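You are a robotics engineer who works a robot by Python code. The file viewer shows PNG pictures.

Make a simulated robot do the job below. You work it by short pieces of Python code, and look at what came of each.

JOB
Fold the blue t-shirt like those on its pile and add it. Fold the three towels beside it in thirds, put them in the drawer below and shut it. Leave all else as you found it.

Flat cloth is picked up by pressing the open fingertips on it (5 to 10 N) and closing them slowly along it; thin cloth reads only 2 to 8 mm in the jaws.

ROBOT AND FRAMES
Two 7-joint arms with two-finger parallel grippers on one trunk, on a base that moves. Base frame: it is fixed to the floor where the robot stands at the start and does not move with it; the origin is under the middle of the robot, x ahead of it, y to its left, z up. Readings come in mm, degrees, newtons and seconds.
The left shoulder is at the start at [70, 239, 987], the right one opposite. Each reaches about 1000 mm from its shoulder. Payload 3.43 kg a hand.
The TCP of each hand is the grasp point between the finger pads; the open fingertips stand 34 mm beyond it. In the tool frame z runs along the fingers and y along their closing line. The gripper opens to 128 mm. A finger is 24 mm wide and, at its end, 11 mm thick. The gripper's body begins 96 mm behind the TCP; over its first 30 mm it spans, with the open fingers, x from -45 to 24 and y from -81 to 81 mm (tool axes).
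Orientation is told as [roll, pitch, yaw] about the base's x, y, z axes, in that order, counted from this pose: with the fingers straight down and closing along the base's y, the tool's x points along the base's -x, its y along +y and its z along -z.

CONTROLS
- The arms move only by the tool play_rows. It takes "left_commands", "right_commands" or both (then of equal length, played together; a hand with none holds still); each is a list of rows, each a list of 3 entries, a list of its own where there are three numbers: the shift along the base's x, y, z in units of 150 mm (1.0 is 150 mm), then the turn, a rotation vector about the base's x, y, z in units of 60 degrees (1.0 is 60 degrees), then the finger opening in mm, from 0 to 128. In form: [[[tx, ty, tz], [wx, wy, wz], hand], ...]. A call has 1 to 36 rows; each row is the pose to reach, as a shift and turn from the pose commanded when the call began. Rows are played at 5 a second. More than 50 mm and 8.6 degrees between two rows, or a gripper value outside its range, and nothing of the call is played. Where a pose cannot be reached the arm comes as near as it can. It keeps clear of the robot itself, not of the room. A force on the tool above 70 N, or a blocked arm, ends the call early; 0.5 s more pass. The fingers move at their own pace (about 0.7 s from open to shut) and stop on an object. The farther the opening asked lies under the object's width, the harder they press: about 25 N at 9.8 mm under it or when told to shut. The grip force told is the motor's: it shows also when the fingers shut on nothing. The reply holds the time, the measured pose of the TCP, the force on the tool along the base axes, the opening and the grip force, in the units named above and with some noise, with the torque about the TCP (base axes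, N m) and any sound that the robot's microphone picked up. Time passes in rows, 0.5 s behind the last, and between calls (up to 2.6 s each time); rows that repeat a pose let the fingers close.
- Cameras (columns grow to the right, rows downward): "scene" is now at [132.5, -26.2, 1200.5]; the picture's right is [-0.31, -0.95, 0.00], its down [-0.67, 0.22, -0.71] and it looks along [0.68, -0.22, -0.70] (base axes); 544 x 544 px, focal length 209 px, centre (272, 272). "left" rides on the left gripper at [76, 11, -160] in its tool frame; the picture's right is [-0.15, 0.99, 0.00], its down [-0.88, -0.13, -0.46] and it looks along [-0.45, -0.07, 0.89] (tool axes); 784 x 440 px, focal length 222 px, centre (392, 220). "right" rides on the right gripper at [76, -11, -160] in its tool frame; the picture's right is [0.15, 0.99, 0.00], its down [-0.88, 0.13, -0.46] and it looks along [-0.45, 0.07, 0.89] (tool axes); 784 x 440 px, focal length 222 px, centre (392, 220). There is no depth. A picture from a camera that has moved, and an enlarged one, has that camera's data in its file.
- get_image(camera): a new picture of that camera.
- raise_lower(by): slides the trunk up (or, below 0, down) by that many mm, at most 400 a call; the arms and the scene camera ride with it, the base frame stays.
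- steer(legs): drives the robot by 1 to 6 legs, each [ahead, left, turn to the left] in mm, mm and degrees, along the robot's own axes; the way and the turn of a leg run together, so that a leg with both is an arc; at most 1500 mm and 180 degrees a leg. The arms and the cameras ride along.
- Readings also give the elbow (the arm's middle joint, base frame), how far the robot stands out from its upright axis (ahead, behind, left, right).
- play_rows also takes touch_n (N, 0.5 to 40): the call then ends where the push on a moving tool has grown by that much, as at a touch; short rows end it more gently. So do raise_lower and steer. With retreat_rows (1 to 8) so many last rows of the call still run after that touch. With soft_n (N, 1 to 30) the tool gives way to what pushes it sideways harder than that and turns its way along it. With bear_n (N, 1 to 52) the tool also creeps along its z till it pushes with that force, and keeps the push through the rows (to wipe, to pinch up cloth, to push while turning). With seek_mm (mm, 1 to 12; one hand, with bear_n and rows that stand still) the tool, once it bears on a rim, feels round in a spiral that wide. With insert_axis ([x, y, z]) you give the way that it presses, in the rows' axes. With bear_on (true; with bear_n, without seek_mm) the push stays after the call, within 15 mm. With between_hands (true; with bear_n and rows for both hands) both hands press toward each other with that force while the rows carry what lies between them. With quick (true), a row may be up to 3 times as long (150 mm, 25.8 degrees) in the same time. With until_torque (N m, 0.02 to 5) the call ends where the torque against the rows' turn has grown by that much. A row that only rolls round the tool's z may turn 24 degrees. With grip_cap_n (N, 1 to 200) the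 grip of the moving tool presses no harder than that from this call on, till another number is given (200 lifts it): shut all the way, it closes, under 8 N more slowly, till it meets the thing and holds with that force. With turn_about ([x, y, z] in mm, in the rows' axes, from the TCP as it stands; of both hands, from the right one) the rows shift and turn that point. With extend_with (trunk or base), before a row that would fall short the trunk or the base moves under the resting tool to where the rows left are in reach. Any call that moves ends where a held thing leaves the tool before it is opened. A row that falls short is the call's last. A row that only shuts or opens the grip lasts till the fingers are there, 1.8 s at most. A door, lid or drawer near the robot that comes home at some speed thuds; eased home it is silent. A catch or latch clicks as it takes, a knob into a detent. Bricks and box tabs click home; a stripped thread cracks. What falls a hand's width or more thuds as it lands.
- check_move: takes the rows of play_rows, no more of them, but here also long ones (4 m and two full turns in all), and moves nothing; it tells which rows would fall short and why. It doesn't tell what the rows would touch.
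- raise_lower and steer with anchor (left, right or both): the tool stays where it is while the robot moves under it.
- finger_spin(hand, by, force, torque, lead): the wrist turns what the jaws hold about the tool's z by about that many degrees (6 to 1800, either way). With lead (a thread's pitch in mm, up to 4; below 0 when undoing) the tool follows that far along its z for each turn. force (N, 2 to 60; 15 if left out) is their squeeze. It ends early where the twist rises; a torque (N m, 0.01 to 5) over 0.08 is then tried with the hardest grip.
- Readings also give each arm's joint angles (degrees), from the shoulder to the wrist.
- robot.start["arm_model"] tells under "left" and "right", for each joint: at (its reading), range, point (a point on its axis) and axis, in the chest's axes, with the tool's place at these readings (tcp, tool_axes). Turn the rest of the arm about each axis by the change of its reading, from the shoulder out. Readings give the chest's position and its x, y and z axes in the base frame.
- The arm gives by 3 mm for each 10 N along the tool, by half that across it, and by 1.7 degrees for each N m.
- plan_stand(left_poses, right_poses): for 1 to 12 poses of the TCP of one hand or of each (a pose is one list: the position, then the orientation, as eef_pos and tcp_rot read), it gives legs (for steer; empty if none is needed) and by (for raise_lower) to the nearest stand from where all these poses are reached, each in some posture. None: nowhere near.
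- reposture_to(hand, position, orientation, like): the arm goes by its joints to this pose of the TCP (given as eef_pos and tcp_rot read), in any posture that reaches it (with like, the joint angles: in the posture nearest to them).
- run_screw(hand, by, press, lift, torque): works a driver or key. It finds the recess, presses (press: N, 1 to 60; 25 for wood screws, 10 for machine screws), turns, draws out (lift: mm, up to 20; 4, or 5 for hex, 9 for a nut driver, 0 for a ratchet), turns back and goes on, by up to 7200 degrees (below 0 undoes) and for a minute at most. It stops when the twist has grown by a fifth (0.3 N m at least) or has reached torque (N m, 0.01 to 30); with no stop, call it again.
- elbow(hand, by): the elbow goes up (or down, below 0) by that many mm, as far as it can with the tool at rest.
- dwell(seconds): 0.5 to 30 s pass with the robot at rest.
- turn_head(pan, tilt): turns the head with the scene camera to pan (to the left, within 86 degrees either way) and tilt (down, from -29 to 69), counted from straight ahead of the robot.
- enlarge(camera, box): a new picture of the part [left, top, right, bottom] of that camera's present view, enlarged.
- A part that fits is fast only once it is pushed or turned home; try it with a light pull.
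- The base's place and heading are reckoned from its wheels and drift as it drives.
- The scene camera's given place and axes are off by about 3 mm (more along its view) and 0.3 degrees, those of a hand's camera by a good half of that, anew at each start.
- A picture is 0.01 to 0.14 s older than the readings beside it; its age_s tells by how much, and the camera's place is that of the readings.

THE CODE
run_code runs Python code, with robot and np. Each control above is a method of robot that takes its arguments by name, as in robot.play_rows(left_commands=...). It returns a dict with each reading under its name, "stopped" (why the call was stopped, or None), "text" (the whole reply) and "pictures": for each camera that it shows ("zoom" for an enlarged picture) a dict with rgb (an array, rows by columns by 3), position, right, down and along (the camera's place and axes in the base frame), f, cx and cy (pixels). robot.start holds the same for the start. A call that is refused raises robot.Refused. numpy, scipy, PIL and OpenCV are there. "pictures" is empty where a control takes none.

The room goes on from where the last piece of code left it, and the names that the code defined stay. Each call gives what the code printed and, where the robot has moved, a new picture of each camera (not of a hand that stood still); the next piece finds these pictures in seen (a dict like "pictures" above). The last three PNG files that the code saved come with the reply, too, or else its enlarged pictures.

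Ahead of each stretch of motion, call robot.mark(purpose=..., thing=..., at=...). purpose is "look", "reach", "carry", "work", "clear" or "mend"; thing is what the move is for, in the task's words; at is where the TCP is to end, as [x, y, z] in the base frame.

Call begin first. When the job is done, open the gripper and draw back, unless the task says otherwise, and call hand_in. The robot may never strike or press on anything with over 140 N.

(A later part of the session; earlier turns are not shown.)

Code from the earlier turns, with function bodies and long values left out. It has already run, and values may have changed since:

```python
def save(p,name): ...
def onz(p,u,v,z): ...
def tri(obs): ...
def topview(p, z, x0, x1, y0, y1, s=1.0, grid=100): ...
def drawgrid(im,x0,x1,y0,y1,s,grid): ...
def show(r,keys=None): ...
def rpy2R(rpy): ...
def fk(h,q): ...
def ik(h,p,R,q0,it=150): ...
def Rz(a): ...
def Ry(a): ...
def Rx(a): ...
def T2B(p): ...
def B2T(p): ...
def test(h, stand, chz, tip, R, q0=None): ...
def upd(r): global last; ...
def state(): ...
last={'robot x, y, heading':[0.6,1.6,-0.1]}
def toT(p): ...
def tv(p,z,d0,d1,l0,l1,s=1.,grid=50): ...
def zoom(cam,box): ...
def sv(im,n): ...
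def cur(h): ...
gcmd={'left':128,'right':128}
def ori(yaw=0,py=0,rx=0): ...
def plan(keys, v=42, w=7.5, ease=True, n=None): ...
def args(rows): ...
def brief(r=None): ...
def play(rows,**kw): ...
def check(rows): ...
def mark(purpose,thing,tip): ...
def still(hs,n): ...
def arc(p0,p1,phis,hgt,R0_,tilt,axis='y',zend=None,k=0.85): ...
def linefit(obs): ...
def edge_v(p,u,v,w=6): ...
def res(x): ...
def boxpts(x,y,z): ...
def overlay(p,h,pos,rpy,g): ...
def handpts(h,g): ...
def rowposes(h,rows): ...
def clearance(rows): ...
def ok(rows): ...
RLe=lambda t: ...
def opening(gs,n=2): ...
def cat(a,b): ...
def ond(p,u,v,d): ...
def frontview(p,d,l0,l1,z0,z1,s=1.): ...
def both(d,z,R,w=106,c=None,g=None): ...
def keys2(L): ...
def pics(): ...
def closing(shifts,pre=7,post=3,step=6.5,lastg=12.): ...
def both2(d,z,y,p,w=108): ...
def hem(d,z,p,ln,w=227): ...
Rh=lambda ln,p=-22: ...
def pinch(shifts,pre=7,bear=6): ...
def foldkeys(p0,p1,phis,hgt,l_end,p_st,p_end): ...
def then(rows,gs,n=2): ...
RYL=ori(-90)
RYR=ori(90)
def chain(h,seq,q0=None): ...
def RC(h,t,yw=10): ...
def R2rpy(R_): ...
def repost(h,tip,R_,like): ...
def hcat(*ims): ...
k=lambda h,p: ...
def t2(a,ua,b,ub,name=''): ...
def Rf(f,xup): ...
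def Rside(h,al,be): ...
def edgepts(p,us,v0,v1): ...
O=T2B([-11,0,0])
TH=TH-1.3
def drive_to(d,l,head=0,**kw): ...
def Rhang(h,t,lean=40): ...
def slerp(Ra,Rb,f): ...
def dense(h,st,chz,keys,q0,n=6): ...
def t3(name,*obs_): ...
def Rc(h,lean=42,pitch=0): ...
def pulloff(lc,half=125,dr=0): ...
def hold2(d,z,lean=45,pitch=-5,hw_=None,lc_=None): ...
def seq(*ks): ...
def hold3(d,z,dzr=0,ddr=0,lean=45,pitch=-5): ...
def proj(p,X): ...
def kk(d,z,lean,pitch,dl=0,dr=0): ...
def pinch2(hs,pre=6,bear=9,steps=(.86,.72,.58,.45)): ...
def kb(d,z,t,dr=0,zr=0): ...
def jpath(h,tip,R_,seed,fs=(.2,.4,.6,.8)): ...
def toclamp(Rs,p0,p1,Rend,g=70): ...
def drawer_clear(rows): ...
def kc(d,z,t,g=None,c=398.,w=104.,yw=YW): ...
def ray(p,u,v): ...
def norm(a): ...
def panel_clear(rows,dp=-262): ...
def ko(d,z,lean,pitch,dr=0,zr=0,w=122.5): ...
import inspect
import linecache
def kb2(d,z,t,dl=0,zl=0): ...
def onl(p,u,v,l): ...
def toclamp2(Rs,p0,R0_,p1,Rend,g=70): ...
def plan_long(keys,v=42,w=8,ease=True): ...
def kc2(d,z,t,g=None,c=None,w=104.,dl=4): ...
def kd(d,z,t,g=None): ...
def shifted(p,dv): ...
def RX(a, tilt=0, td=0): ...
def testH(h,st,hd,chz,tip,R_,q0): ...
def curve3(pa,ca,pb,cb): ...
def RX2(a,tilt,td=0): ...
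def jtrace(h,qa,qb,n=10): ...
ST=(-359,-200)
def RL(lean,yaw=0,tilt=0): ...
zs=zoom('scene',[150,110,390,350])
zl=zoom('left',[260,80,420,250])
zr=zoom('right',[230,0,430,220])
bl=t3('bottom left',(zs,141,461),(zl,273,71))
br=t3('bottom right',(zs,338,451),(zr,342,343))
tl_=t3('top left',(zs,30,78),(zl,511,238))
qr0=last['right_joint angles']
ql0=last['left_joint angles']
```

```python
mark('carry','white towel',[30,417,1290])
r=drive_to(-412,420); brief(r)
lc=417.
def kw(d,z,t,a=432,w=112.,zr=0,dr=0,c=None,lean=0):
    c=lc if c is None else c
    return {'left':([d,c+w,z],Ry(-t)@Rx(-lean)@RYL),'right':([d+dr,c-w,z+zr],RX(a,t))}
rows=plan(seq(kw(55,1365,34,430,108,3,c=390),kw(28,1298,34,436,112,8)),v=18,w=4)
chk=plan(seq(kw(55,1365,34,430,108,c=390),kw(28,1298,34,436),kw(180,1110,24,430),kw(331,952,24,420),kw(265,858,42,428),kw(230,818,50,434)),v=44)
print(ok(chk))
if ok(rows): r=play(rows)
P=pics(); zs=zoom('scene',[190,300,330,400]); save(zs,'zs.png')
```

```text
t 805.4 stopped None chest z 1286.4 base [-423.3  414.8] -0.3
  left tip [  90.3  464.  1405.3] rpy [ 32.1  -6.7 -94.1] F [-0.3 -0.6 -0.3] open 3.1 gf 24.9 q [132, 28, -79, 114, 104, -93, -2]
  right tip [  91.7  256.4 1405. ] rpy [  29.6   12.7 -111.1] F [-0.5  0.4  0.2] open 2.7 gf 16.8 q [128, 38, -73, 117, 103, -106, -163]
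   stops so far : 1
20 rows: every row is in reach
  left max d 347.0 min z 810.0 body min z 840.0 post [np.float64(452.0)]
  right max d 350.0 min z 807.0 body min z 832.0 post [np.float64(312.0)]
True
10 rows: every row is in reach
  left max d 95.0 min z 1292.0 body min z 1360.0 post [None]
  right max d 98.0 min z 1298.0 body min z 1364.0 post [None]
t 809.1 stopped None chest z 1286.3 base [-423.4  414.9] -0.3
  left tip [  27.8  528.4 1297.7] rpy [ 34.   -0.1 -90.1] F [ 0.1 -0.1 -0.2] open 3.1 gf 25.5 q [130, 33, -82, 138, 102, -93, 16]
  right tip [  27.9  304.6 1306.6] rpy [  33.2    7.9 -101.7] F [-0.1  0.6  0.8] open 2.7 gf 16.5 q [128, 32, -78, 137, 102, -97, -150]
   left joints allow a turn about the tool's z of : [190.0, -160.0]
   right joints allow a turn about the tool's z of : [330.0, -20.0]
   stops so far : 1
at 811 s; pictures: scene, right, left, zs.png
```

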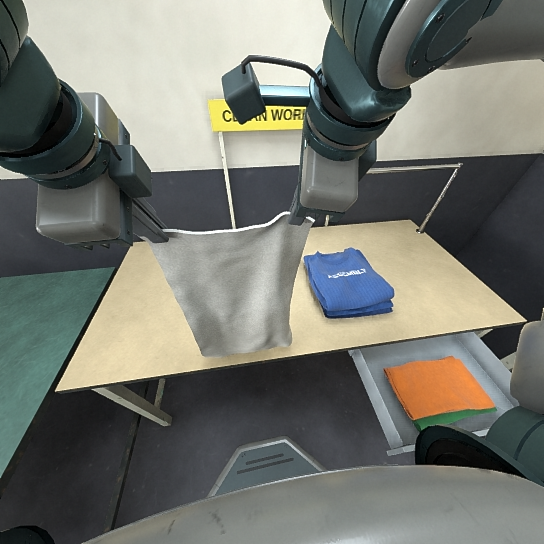

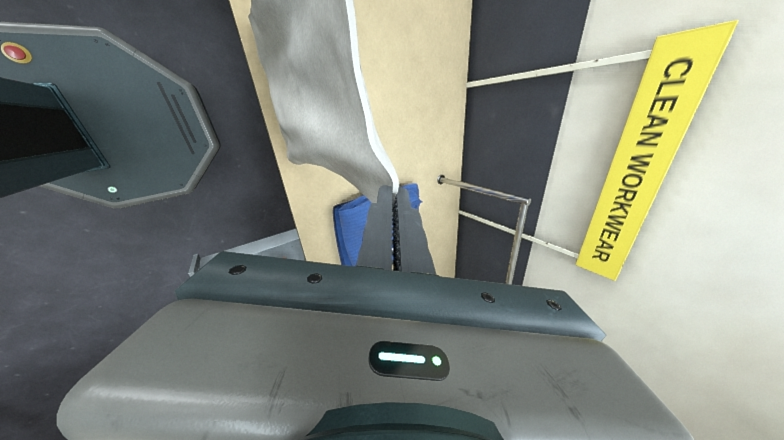

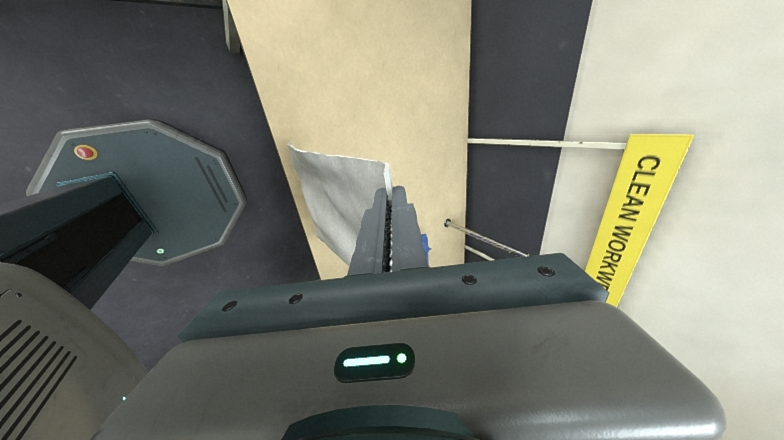

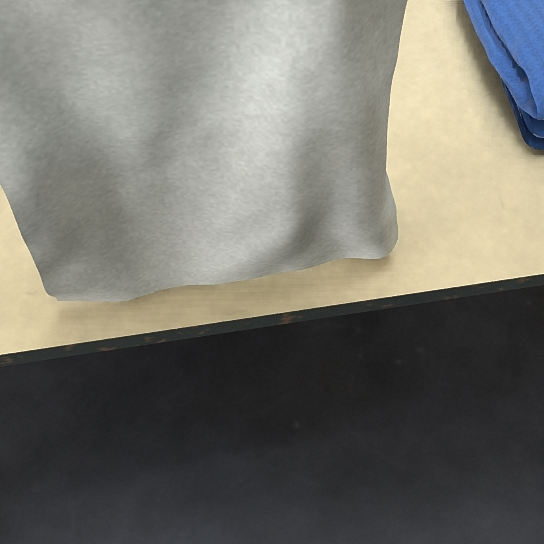

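```python
zs=zoom('scene',[195,290,300,395]); save(zs,'zs.png')
zl=zoom('left',[270,130,350,200]); zr=zoom('right',[250,110,340,185]); save(zl,'zl.png'); save(zr,'zr.png')
print('edge',onz(toT(P['left']),233,20,800.5),onz(toT(P['left']),316,270,800.5),onz(toT(P['right']),236,20,800.5),onz(toT(P['right']),298,230,800.5))
```

```text
edge [ 12.5 809.7 800.5] [-12.8 158.9 800.5] [  6.6 574.2 800.5] [ -8.6  74.4 800.5]
at 811 s; pictures: zs.png, zl.png, zr.png
```

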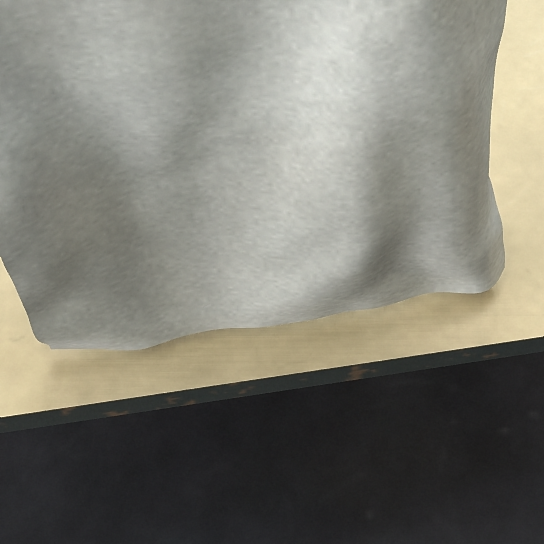

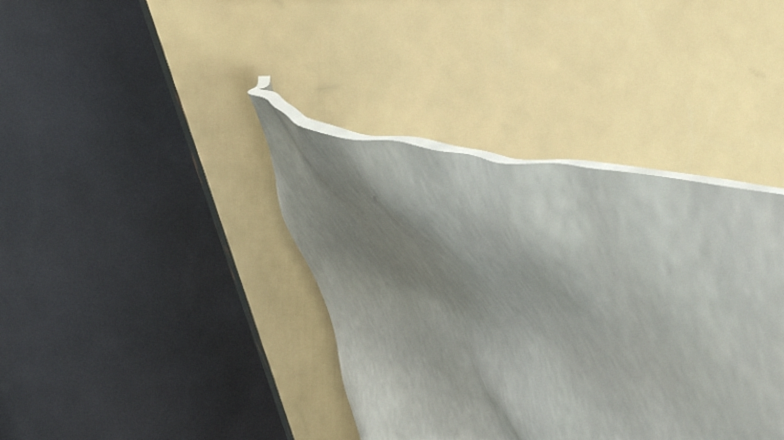

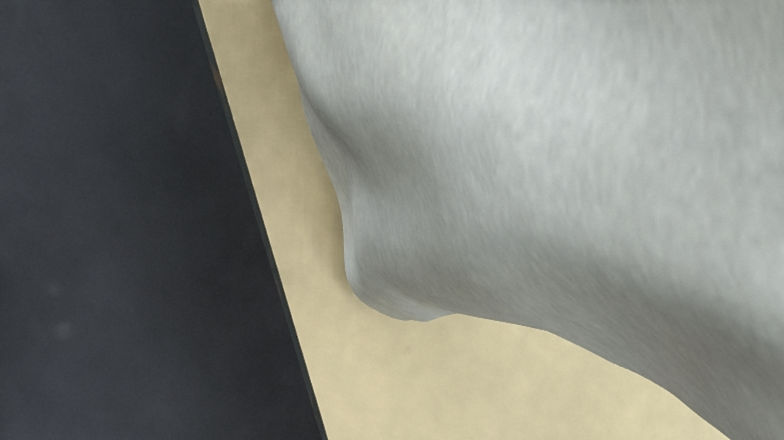

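```python
t3('bl',(zs,48,346),(zl,251,93)); t3('br',(zs,497,286),(zr,356,295))
curve3(zs,[(140,349),(220,330),(330,316),(440,293)],zl,[(251,95),(270,150),(285,220),(325,290),(345,390),(358,440)])
print('scene edge',onz(toT(zs),0,418,800.5),onz(toT(zs),544,337,800.5))
print('hand edges',onz(toT(zl),146,0,800.5),onz(toT(zl),295,440,800.5),onz(toT(zr),198,0,800.5),onz(toT(zr),328,440,800.5))
```

```text
bl [ 23.4 560.9 852.4] [2.3 2.3]
br [ 20.5 284.9 833.5] [0.1 0.1]
(140, 349) [280. 195.] [ 28.9 514.8 811.2] 0.0
(220, 330) [329. 308.] [ 32.6 463.9 810.9] 0.1
(330, 316) [358. 440.] [ 30.6 395.9 800.4] 4.6
(440, 293) [358. 440.] [ 61.7 335.5 697.9] 35.5
scene edge [  5.2 602.1 800.5] [ -3.6 257.  800.5]
hand edges [  7.1 596.5 800.5] [  1.4 408.6 800.5] [  0.1 405.7 800.5] [ -5.8 218.1 800.5]
at 811 s; pictures: none, as the robot has not moved
```

```python
def kw(d,z,t,a=432,w=114.,zr=0,dr=0,c=None,lean=0):
    c=lc if c is None else c
    return {'left':([d+3.4,c+w,z],Ry(-t)@Rx(-lean)@RYL),'right':([d+dr-3.4,c-w,z+zr],RX(a,t))}
mark('work','white towel',[229,417,820])
rows=plan(seq(kw(44,1287,33,436,113,8),kw(62,1270,32,436,114,8),kw(92,1242,30,435,114,8),kw(195,1135,26,430,114,7),kw(333,988,24,421,115,6,c=415)),v=22)
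if ok(rows): r=play(rows)
zs=zoom('scene',[170,230,350,390])
sv(tv(zs,803,-20,420,200,620,2),'top.png')
zl=zoom('left',[230,60,470,260]); save(zl,'zl.png'); zr=zoom('right',[230,20,470,260]); save(zr,'zr.png')
```

```text
22 rows: every row is in reach
  left max d 358.0 min z 984.0 body min z 1067.0 post [np.float64(447.0)]
  right max d 353.0 min z 988.0 body min z 1071.0 post [np.float64(307.0)]
t 815.8 stopped None chest z 1286.7 base [-423.4  414.9] -0.3
  left tip [336.4 529.9 988. ] rpy [ 24.3   0.  -90. ] F [-0.4 -0.7  0. ] open 3.1 gf 25.2 q [93, 26, -103, 92, 69, -69, -18]
  right tip [329.5 300.3 993.5] rpy [  21.4   11.  -116.6] F [-0.9  1.3  0. ] open 2.7 gf 16.3 q [90, 27, -97, 93, 67, -74, -171]
   left joints allow a turn about the tool's z of : [150.0, -260.0]
   right joints allow a turn about the tool's z of : [360.0, 0.0]
   stops so far : 1
at 816 s; pictures: scene, right, left, top.png, zl.png, zr.png
```

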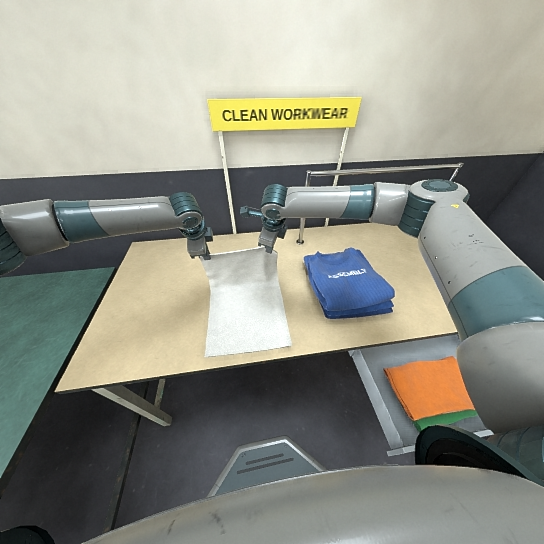

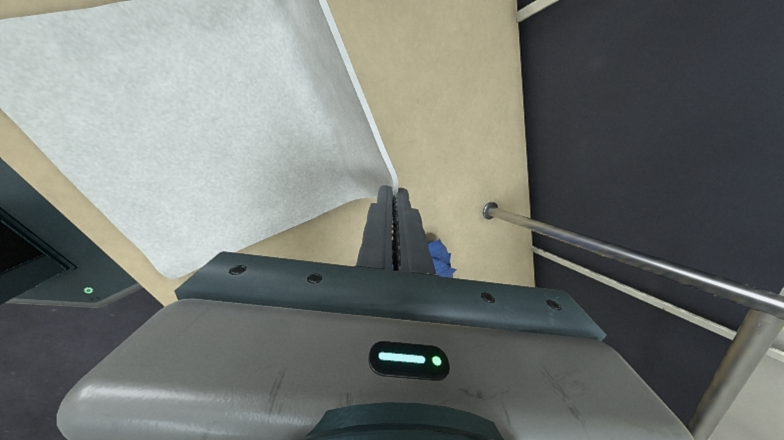

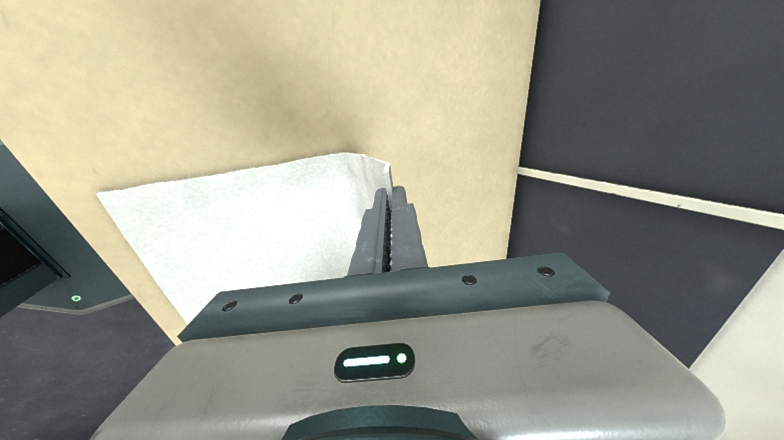

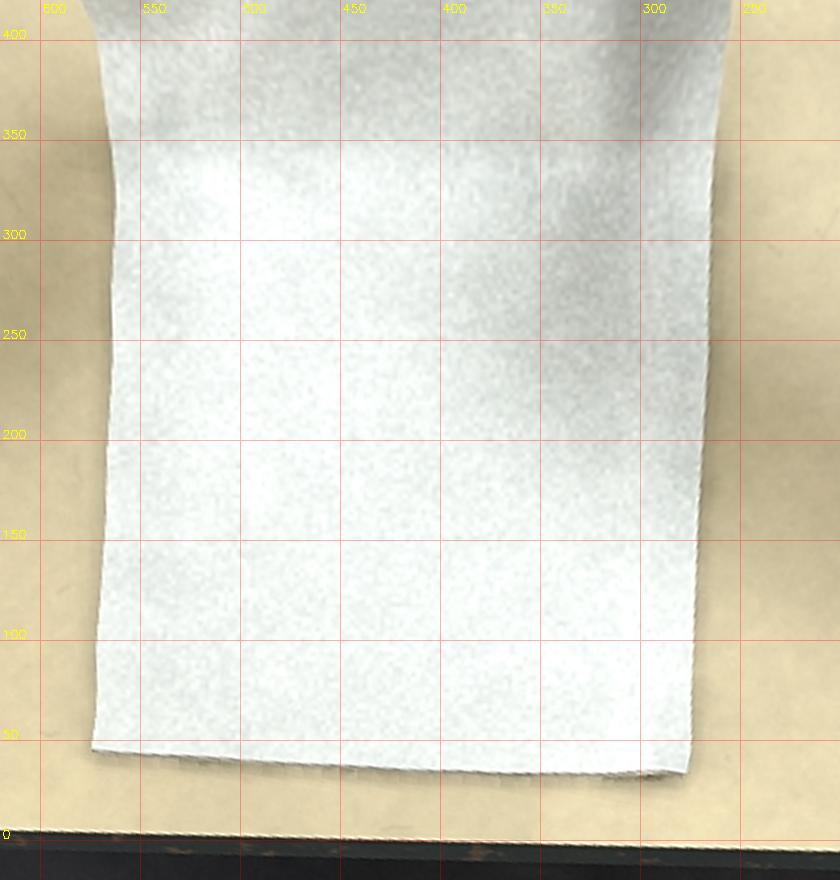

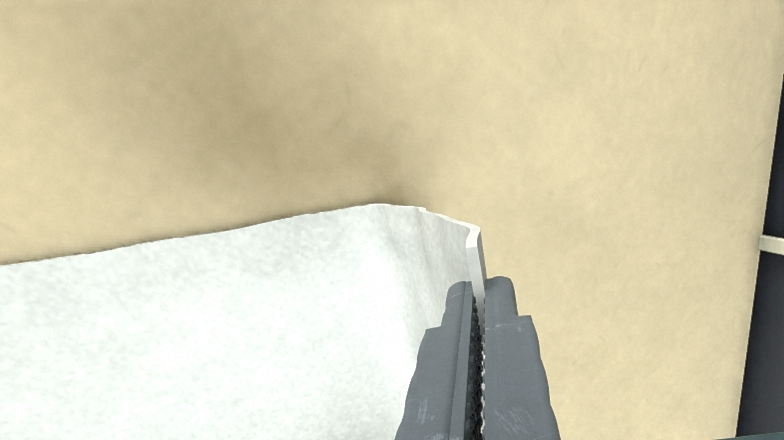

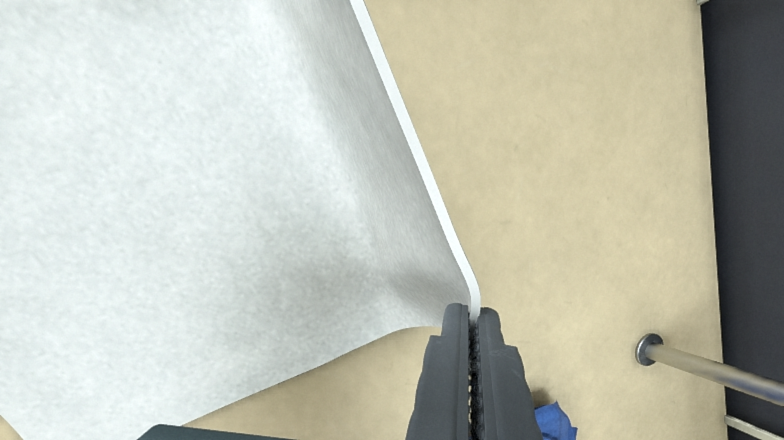

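```python
lc=412.
def kw(d,z,t,a=432,w=115.,zr=0,dr=0,c=None,lean=0,sk=4.5):
    c=lc if c is None else c
    return {'left':([d+sk,c+w,z],Ry(-t)@Rx(-lean)@RYL),'right':([d+dr-sk,c-w,z+zr],RX(a,t))}
rows=plan(seq(kw(328,950,27,423,zr=5),kw(305,908,33,426,zr=4),kw(270,863,42,430,zr=3),kw(247,834,48,434,zr=2)),v=18,w=4)
if ok(rows): r=play(rows)
zs=zoom('scene',[170,230,350,390]); sv(tv(zs,812,-20,420,200,620,2),'top.png')
zl=zoom('left',[250,80,500,260]); save(zl,'zl.png'); zr=zoom('right',[250,20,520,260]); save(zr,'zr.png')
```

```text
13 rows: every row is in reach
  left max d 355.0 min z 826.0 body min z 861.0 post [np.float64(448.0)]
  right max d 351.0 min z 826.0 body min z 856.0 post [np.float64(308.0)]
t 819.3 stopped None chest z 1287.3 base [-423.4  414.9] -0.3
  left tip [251.5 527.2 834.1] rpy [ 47.7   0.1 -89.9] F [-0.3  0.3  0. ] open 3.1 gf 25.6 q [73, 28, -113, 110, 13, -76, 18]
  right tip [242.2 296.6 835.7] rpy [  46.6   12.4 -101. ] F [-0.5  1.5  2.3] open 2.7 gf 16.9 q [72, 30, -112, 113, 12, -76, -146]
   left joints allow a turn about the tool's z of : [220.0, -250.0]
   right joints allow a turn about the tool's z of : [290.0, -60.0]
   stops so far : 1
at 819 s; pictures: scene, right, left, top.png, zl.png, zr.png
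```

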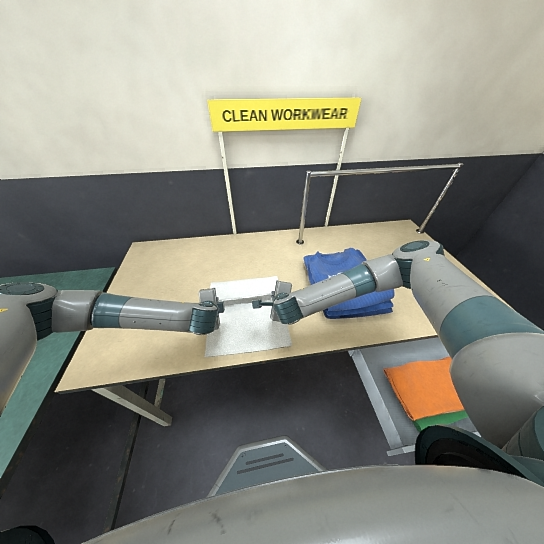

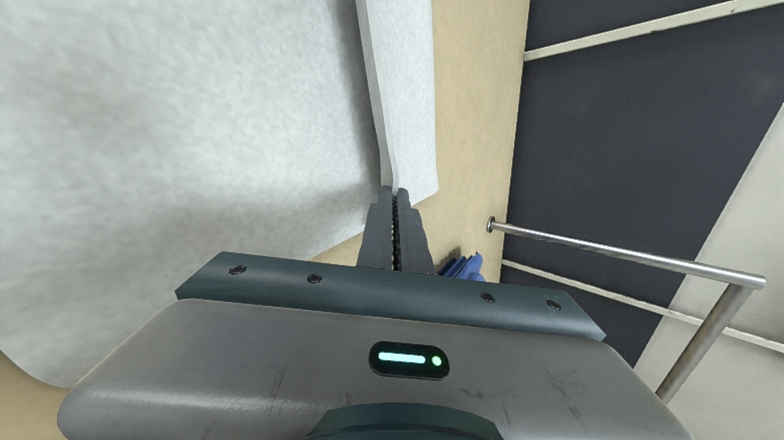

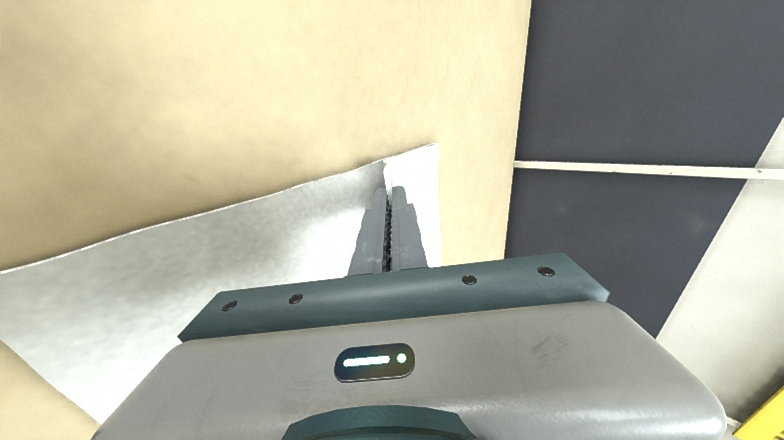

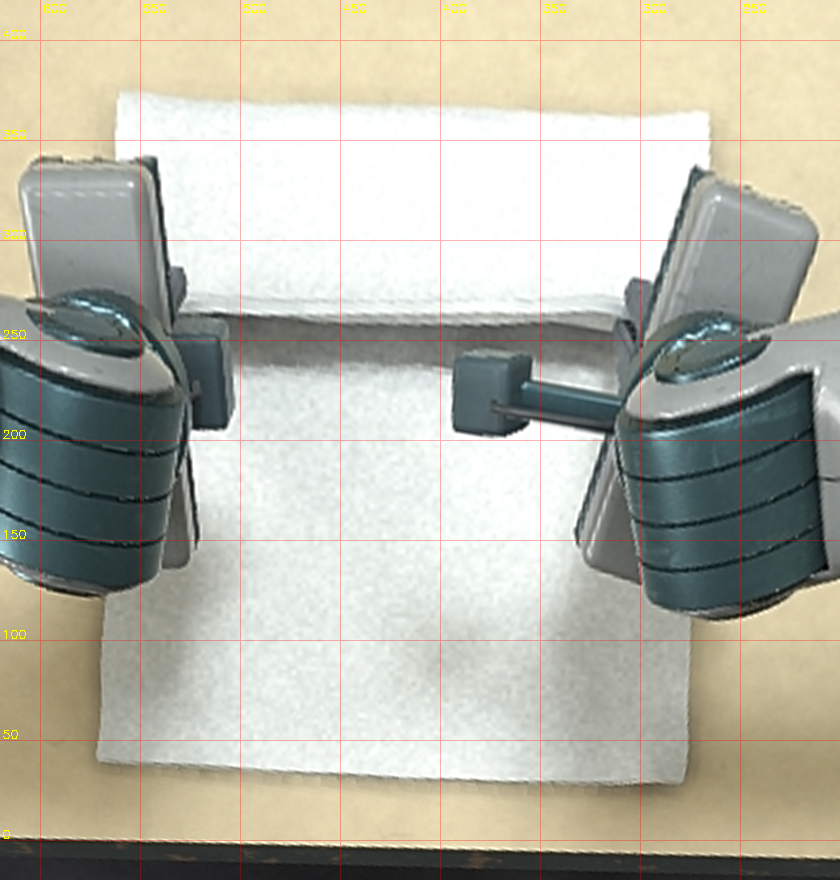

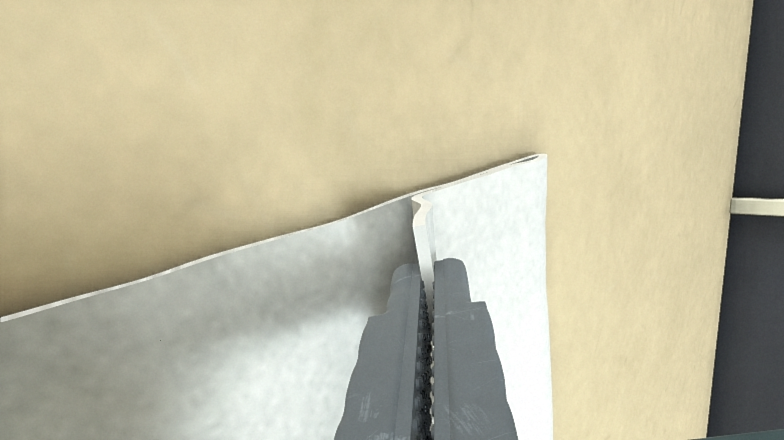

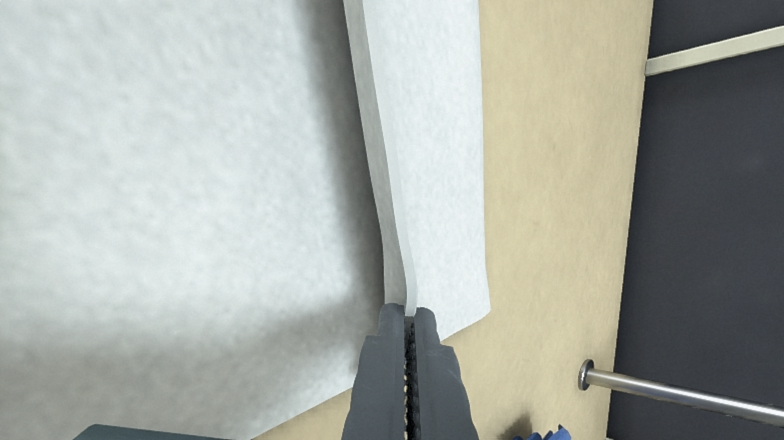

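```python
rows=plan(seq(kw(231,823,51,436,zr=2)),v=7,w=3)
rows=then(rows,18,2)
if ok(rows):
    r=play(rows)
    mark('clear','white towel',[165,412,870])
    rows=plan(seq(kw(212,829,50,436,zr=2),kw(192,842,46,434,zr=2),kw(165,872,36,425,zr=2,w=122)),v=14,w=4)
    if ok(rows): r=play(rows)
zs=zoom('scene',[170,230,350,390]); sv(tv(zs,806,-20,420,200,620,2),'top.png')
zl=zoom('left',[300,60,550,260]); save(zl,'zl.png'); zr=zoom('right',[280,20,550,260]); save(zr,'zr.png')
```

```text
7 rows: every row is in reach
  left max d 256.0 min z 807.0 body min z 842.0 post [np.float64(534.0)]
  right max d 249.0 min z 808.0 body min z 837.0 post [np.float64(401.0)]
t 821.6 stopped None chest z 1287.3 base [-423.4  414.9] -0.3
  left tip [235.6 527.2 823.2] rpy [ 51.2  -0.1 -90. ] F [ 0.1  0.3 -0.4] open 17.9 gf 0.0 q [70, 28, -114, 112, 6, -79, 20]
  right tip [226.7 297.  825.1] rpy [ 50.5  10.9 -98.8] F [-0.4  1.2  2.1] open 17.9 gf 0.0 q [70, 30, -115, 114, 5, -80, -145]
   left_mean force : [-0.11, 0.37, -0.37]
   right_mean force : [-0.68, 1.26, 2.03]
   left joints allow a turn about the tool's z of : [220.0, -250.0]
   right joints allow a turn about the tool's z of : [290.0, -60.0]
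   stops so far : 1
9 rows: every row is in reach
  left max d 242.0 min z 809.0 body min z 843.0 post [np.float64(544.0)]
  right max d 234.0 min z 809.0 body min z 838.0 post [np.float64(413.0)]
t 824.1 stopped None chest z 1286.2 base [-423.4  414.9] -0.3
  left tip [169.6 534.1 872. ] rpy [ 35.7   0.2 -90.2] F [ 0.1  0.1 -0.2] open 17.9 gf 0.1 q [78, 32, -111, 124, 30, -82, 15]
  right tip [161.2 290.1 874.3] rpy [  33.1   14.2 -110.7] F [0.1 1.4 0.3] open 17.9 gf 0.0 q [74, 34, -106, 126, 28, -84, -143]
   left joints allow a turn about the tool's z of : [220.0, -250.0]
   right joints allow a turn about the tool's z of : [300.0, -60.0]
   stops so far : 1
at 824 s; pictures: scene, right, left, top.png, zl.png, zr.png
```

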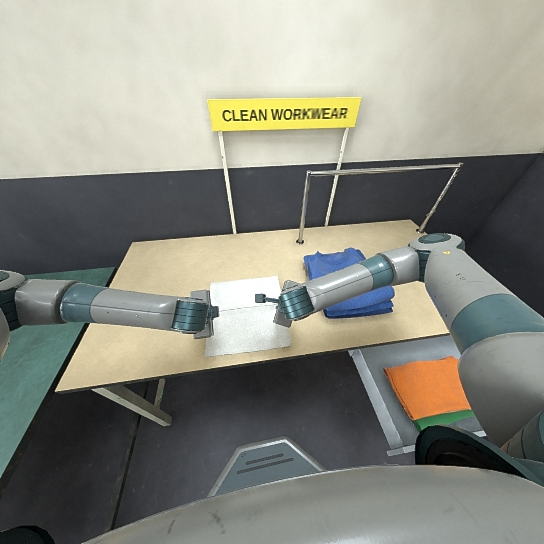

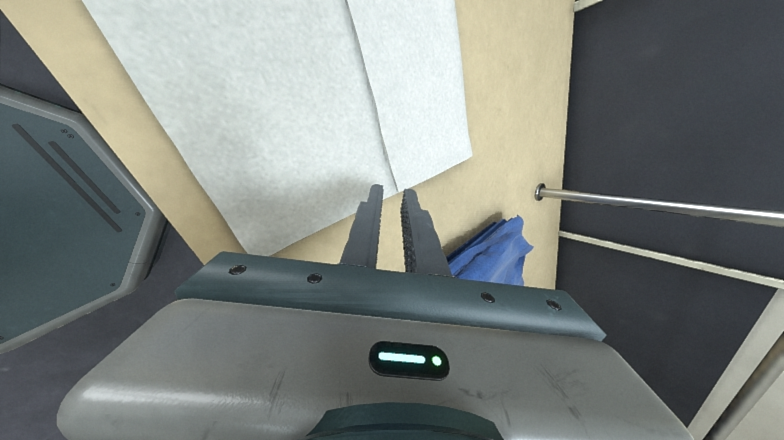

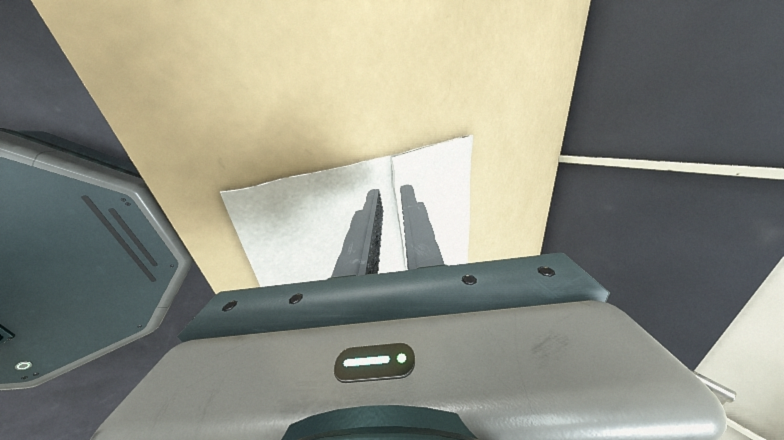

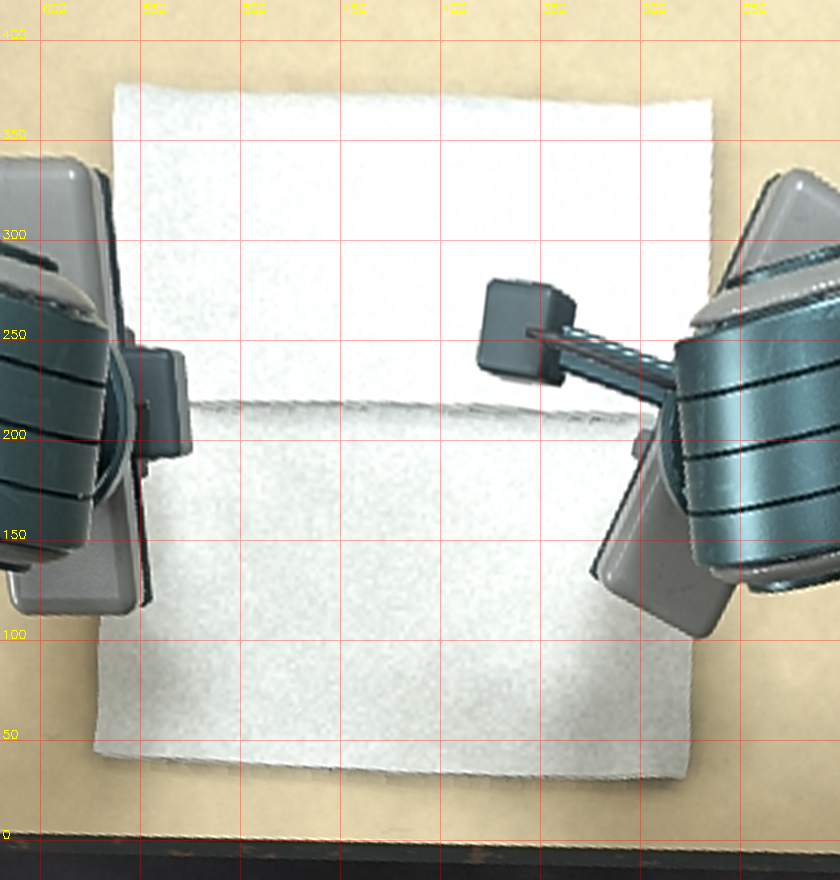

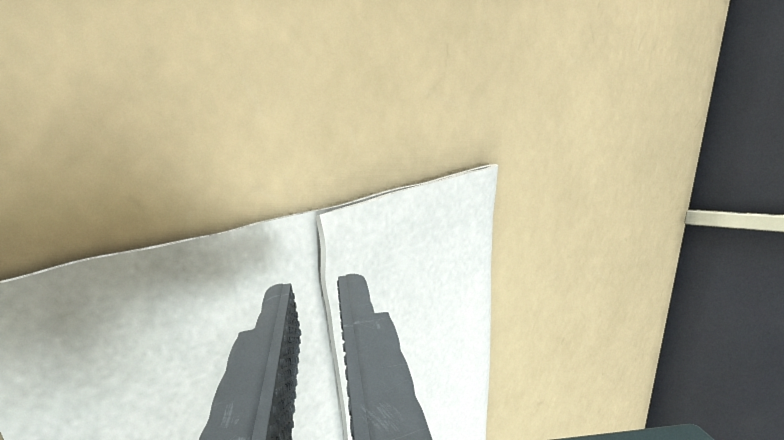

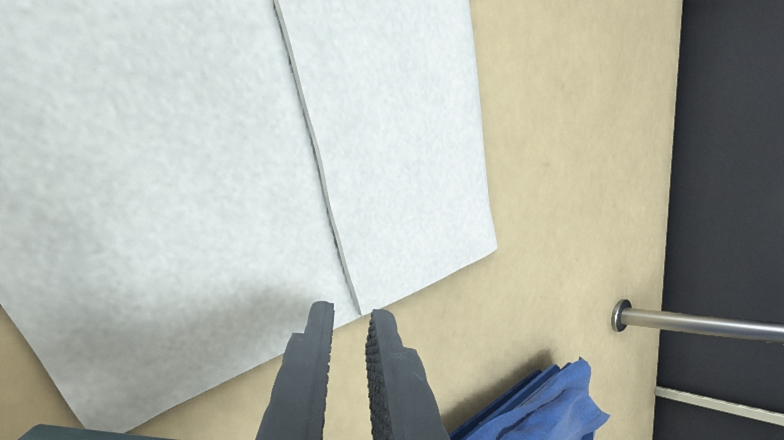

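```python
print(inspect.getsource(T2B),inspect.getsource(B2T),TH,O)
piv=T2B([0.5,410,0]); TH_old,O_old=TH,np.array(O).copy()
TH=TH-1.75; O=np.array(O)+(piv-T2B([0,410,0]))
print(TH,O,T2B([0,410,0]),piv)
P=pics()
sv(hcat(tv(P['left'],804,-20,130,480,620,4,25),tv(P['right'],804,-20,130,220,360,4,25)),'top2.png')
zs=zoom('scene',[170,230,350,390]); sv(tv(zs,804,-20,420,200,620,2),'top.png')
print(cur('left')[0],cur('right')[0],B2T([*last['robot x, y, heading'][:2],0]))
```

```text
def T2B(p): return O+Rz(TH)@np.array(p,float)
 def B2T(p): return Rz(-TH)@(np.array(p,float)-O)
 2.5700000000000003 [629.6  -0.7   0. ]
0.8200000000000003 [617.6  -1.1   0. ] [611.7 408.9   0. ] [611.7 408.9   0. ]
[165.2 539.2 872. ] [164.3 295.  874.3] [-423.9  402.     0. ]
at 824 s; pictures: top2.png, top.png
```

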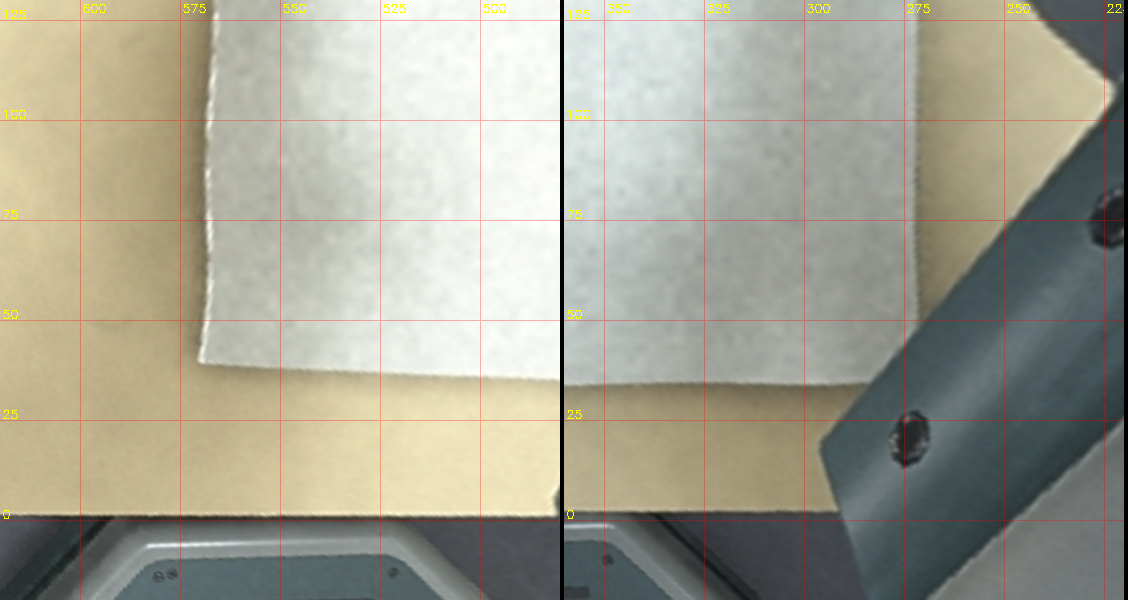

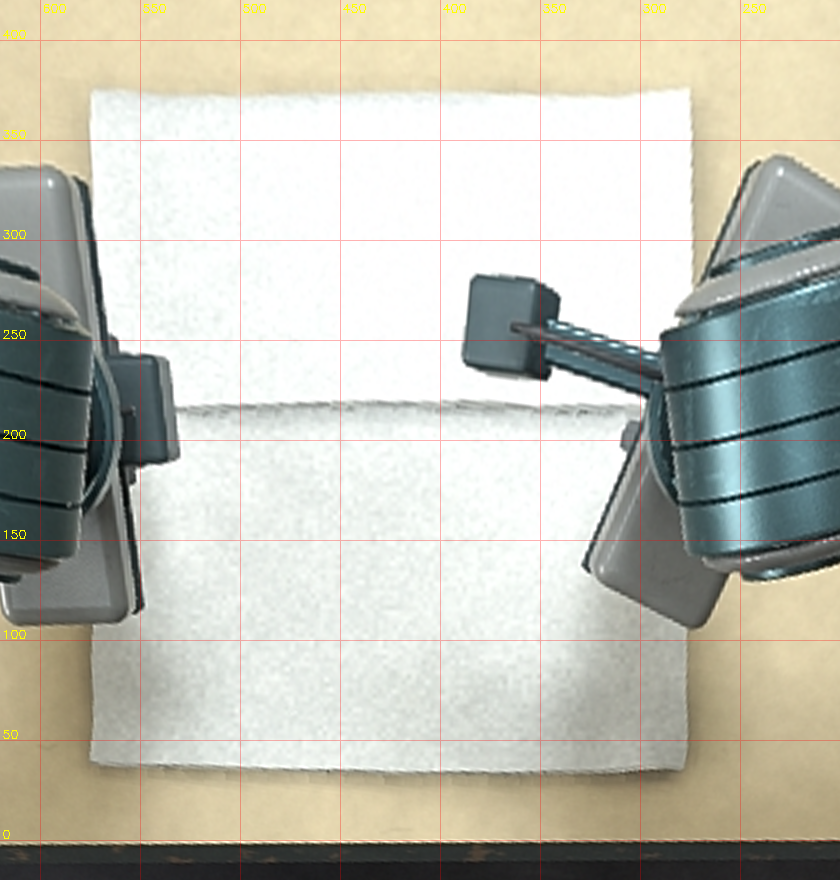

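```python
rows=plan_long({'left':[([140,544,876],RX(90,24),26),([105,550,868],RX(90,10),36),([80,554,840],RYL,44),([76,554,812],RYL,44)],
           'right':[([140,292,878],RX(375,22),26),([100,288,870],RX(315,8),36),([75,287,840],RX(275),44),([72,287,812],RYR,44)]},v=24,w=8.2)
print(len(rows['left']))
if ok(rows):
    mark('reach','white towel',[76,554,803])
    r=play(rows)
    P=pics()
    sv(hcat(tv(P['left'],804,0,130,480,620,4,25),tv(P['right'],804,0,130,220,360,4,25)),'top2.png')
```

```text
22
22 rows: every row is in reach
  left max d 180.0 min z 812.0 body min z 906.0 post [np.float64(589.0)]
  right max d 182.0 min z 812.0 body min z 906.0 post [np.float64(461.0)]
t 829.2 stopped None chest z 1286.4 base [-423.9  402. ] 1.5
  left tip [ 75.1 554.  812.3] rpy [  0.2   0.  -89.8] F [-0.6  0.2  0.4] open 44.1 gf 0.1 q [78, 33, -108, 114, 70, -72, -6]
  right tip [ 71.8 286.9 811.7] rpy [ 0.3 -0.1 90.1] F [ 0.1 -0.1 -0.6] open 44.9 gf 0.2 q [49, 33, -70, 115, 57, -100, -15]
   left joints allow a turn about the tool's z of : [170.0, -200.0]
   right joints allow a turn about the tool's z of : [200.0, -170.0]
   stops so far : 1
at 829 s; pictures: scene, right, left, top2.png
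```

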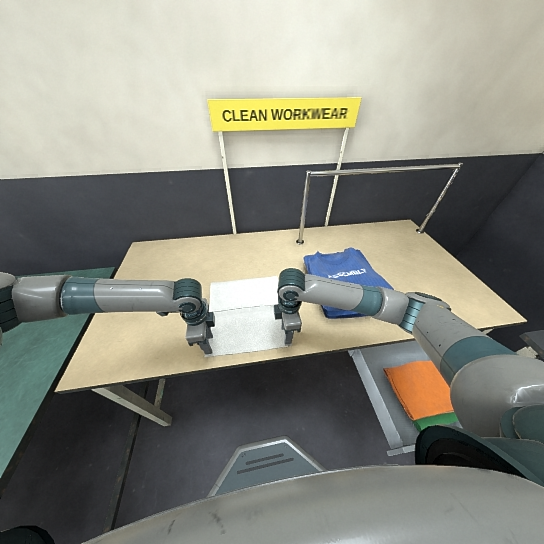

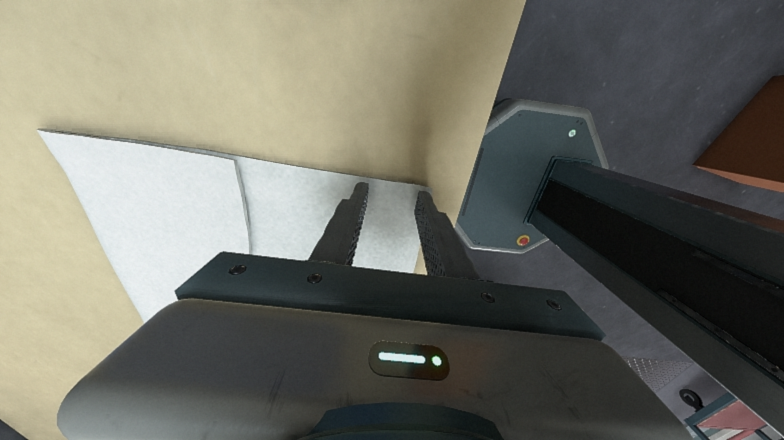

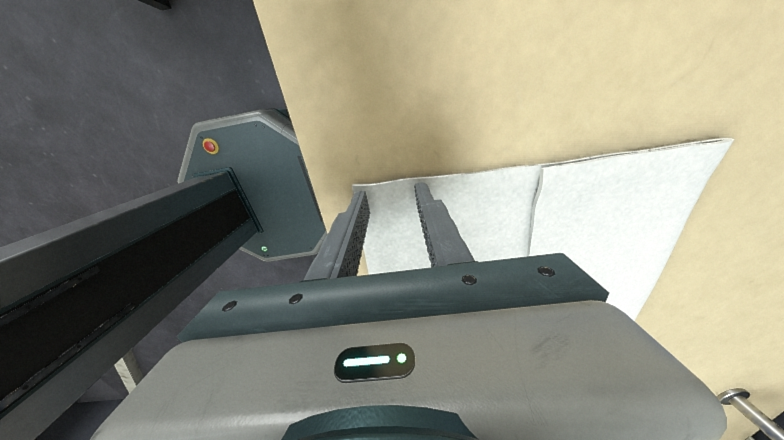

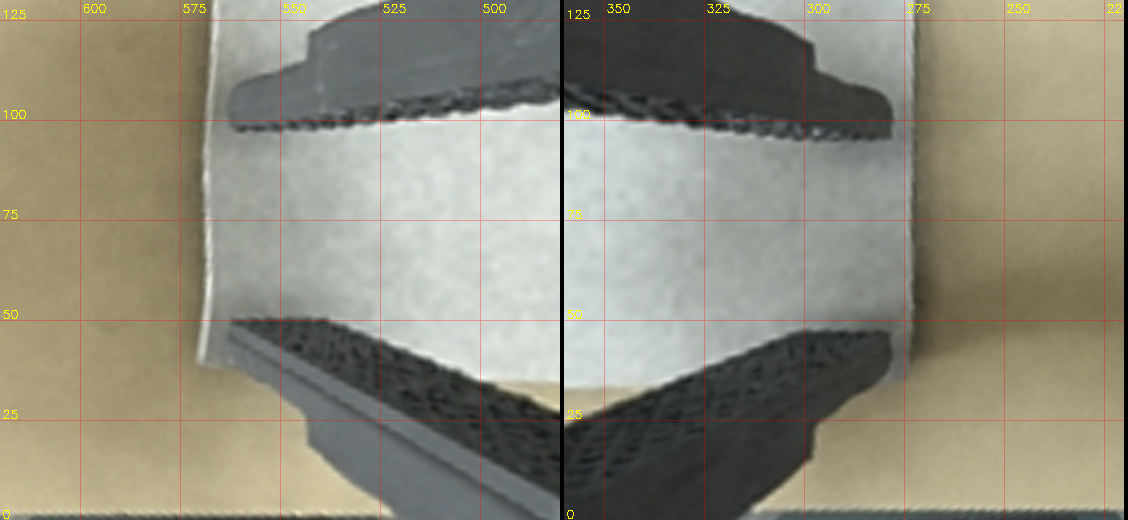

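```python
print('elbow',B2T(last['right_elbow']))
r=pinch2(['left','right'])
if 2.5<r['left_gripper_width']<8 and 2.5<r['right_gripper_width']<8:
    mark('work','white towel',[-150,420,829])
    pl,pr=cur('left')[0],cur('right')[0]
    rows=plan({'left':[(pl+[-3,0,13],None),([-12,554,829],Ry(-8)@RYL)],'right':[(pr+[-3,0,13],None),([-16,287,829],Ry(-8)@RYR)]},v=16,w=4)
    if ok(rows):
        r=play(rows)
        if r['left_gripper_width']>2.5 and r['right_gripper_width']>2.5:
            r=drive_to(-556,402,1.5); brief(r)
zs=zoom('scene',[170,250,330,410]); sv(tv(zs,808,-200,260,200,620,2),'top.png')
P=pics(); sv(hcat(tv(P['left'],806,-170,170,440,620,2.5),tv(P['right'],806,-170,170,220,400,2.5)),'top2.png')
```

```text
elbow [ -45.   -30.3 1046. ]
t 833.6 stopped None chest z 1286.5 base [-423.9  401.9] 1.5
  left tip [ 75.9 553.2 803.6] rpy [  0.4   0.  -89.7] F [-1.9  0.7  8.5] open 4.7 gf 25.2 q [77, 33, -108, 112, 69, -71, -6]
  right tip [ 72.3 287.6 803.4] rpy [-0.1 -0.4 89.9] F [ 1.  -0.2  8.6] open 4.7 gf 25.7 q [48, 33, -70, 114, 56, -98, -16]
   left_mean force : [-0.78, 0.53, 7.54]
   right_mean force : [0.69, -0.02, 7.42]
   left joints allow a turn about the tool's z of : [170.0, -190.0]
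   right joints allow a turn about the tool's z of : [200.0, -170.0]
   stops so far : 1
9 rows: every row is in reach
  left max d 155.0 min z 811.0 body min z 905.0 post [np.float64(601.0)]
  right max d 152.0 min z 811.0 body min z 905.0 post [np.float64(480.0)]
t 835.9 stopped None chest z 1286.0 base [-423.9  402. ] 1.5
  left tip [-11.8 554.6 825.8] rpy [  7.6   0.  -90.1] F [-0.2 -0.5  0. ] open 4.7 gf 25.0 q [75, 36, -110, 134, 52, -80, 13]
  right tip [-16.4 286.6 824.9] rpy [-7.4  0.2 90.2] F [ 0.1  0.5 -0.1] open 4.3 gf 25.3 q [46, 35, -78, 135, 46, -104, 1]
   left joints allow a turn about the tool's z of : [210.0, -190.0]
   right joints allow a turn about the tool's z of : [180.0, -220.0]
   stops so far : 1
t 838.3 stopped None chest z 1286.0 base [-545.8  403.5] 1.9
  left tip [-139.7  552.9  824.8] rpy [  7.8  -0.1 -90.1] F [-0.6  0.   0.1] open 4.7 gf 24.8 q [74, 36, -110, 134, 52, -80, 13]
  right tip [-144.9  285.2  825.1] rpy [-7.7  0.2 90. ] F [-0.1  0.1 -0.3] open 4.3 gf 25.5 q [46, 35, -78, 135, 46, -104, 1]
   stops so far : 1
at 838 s; pictures: scene, right, left, top.png, top2.png
```

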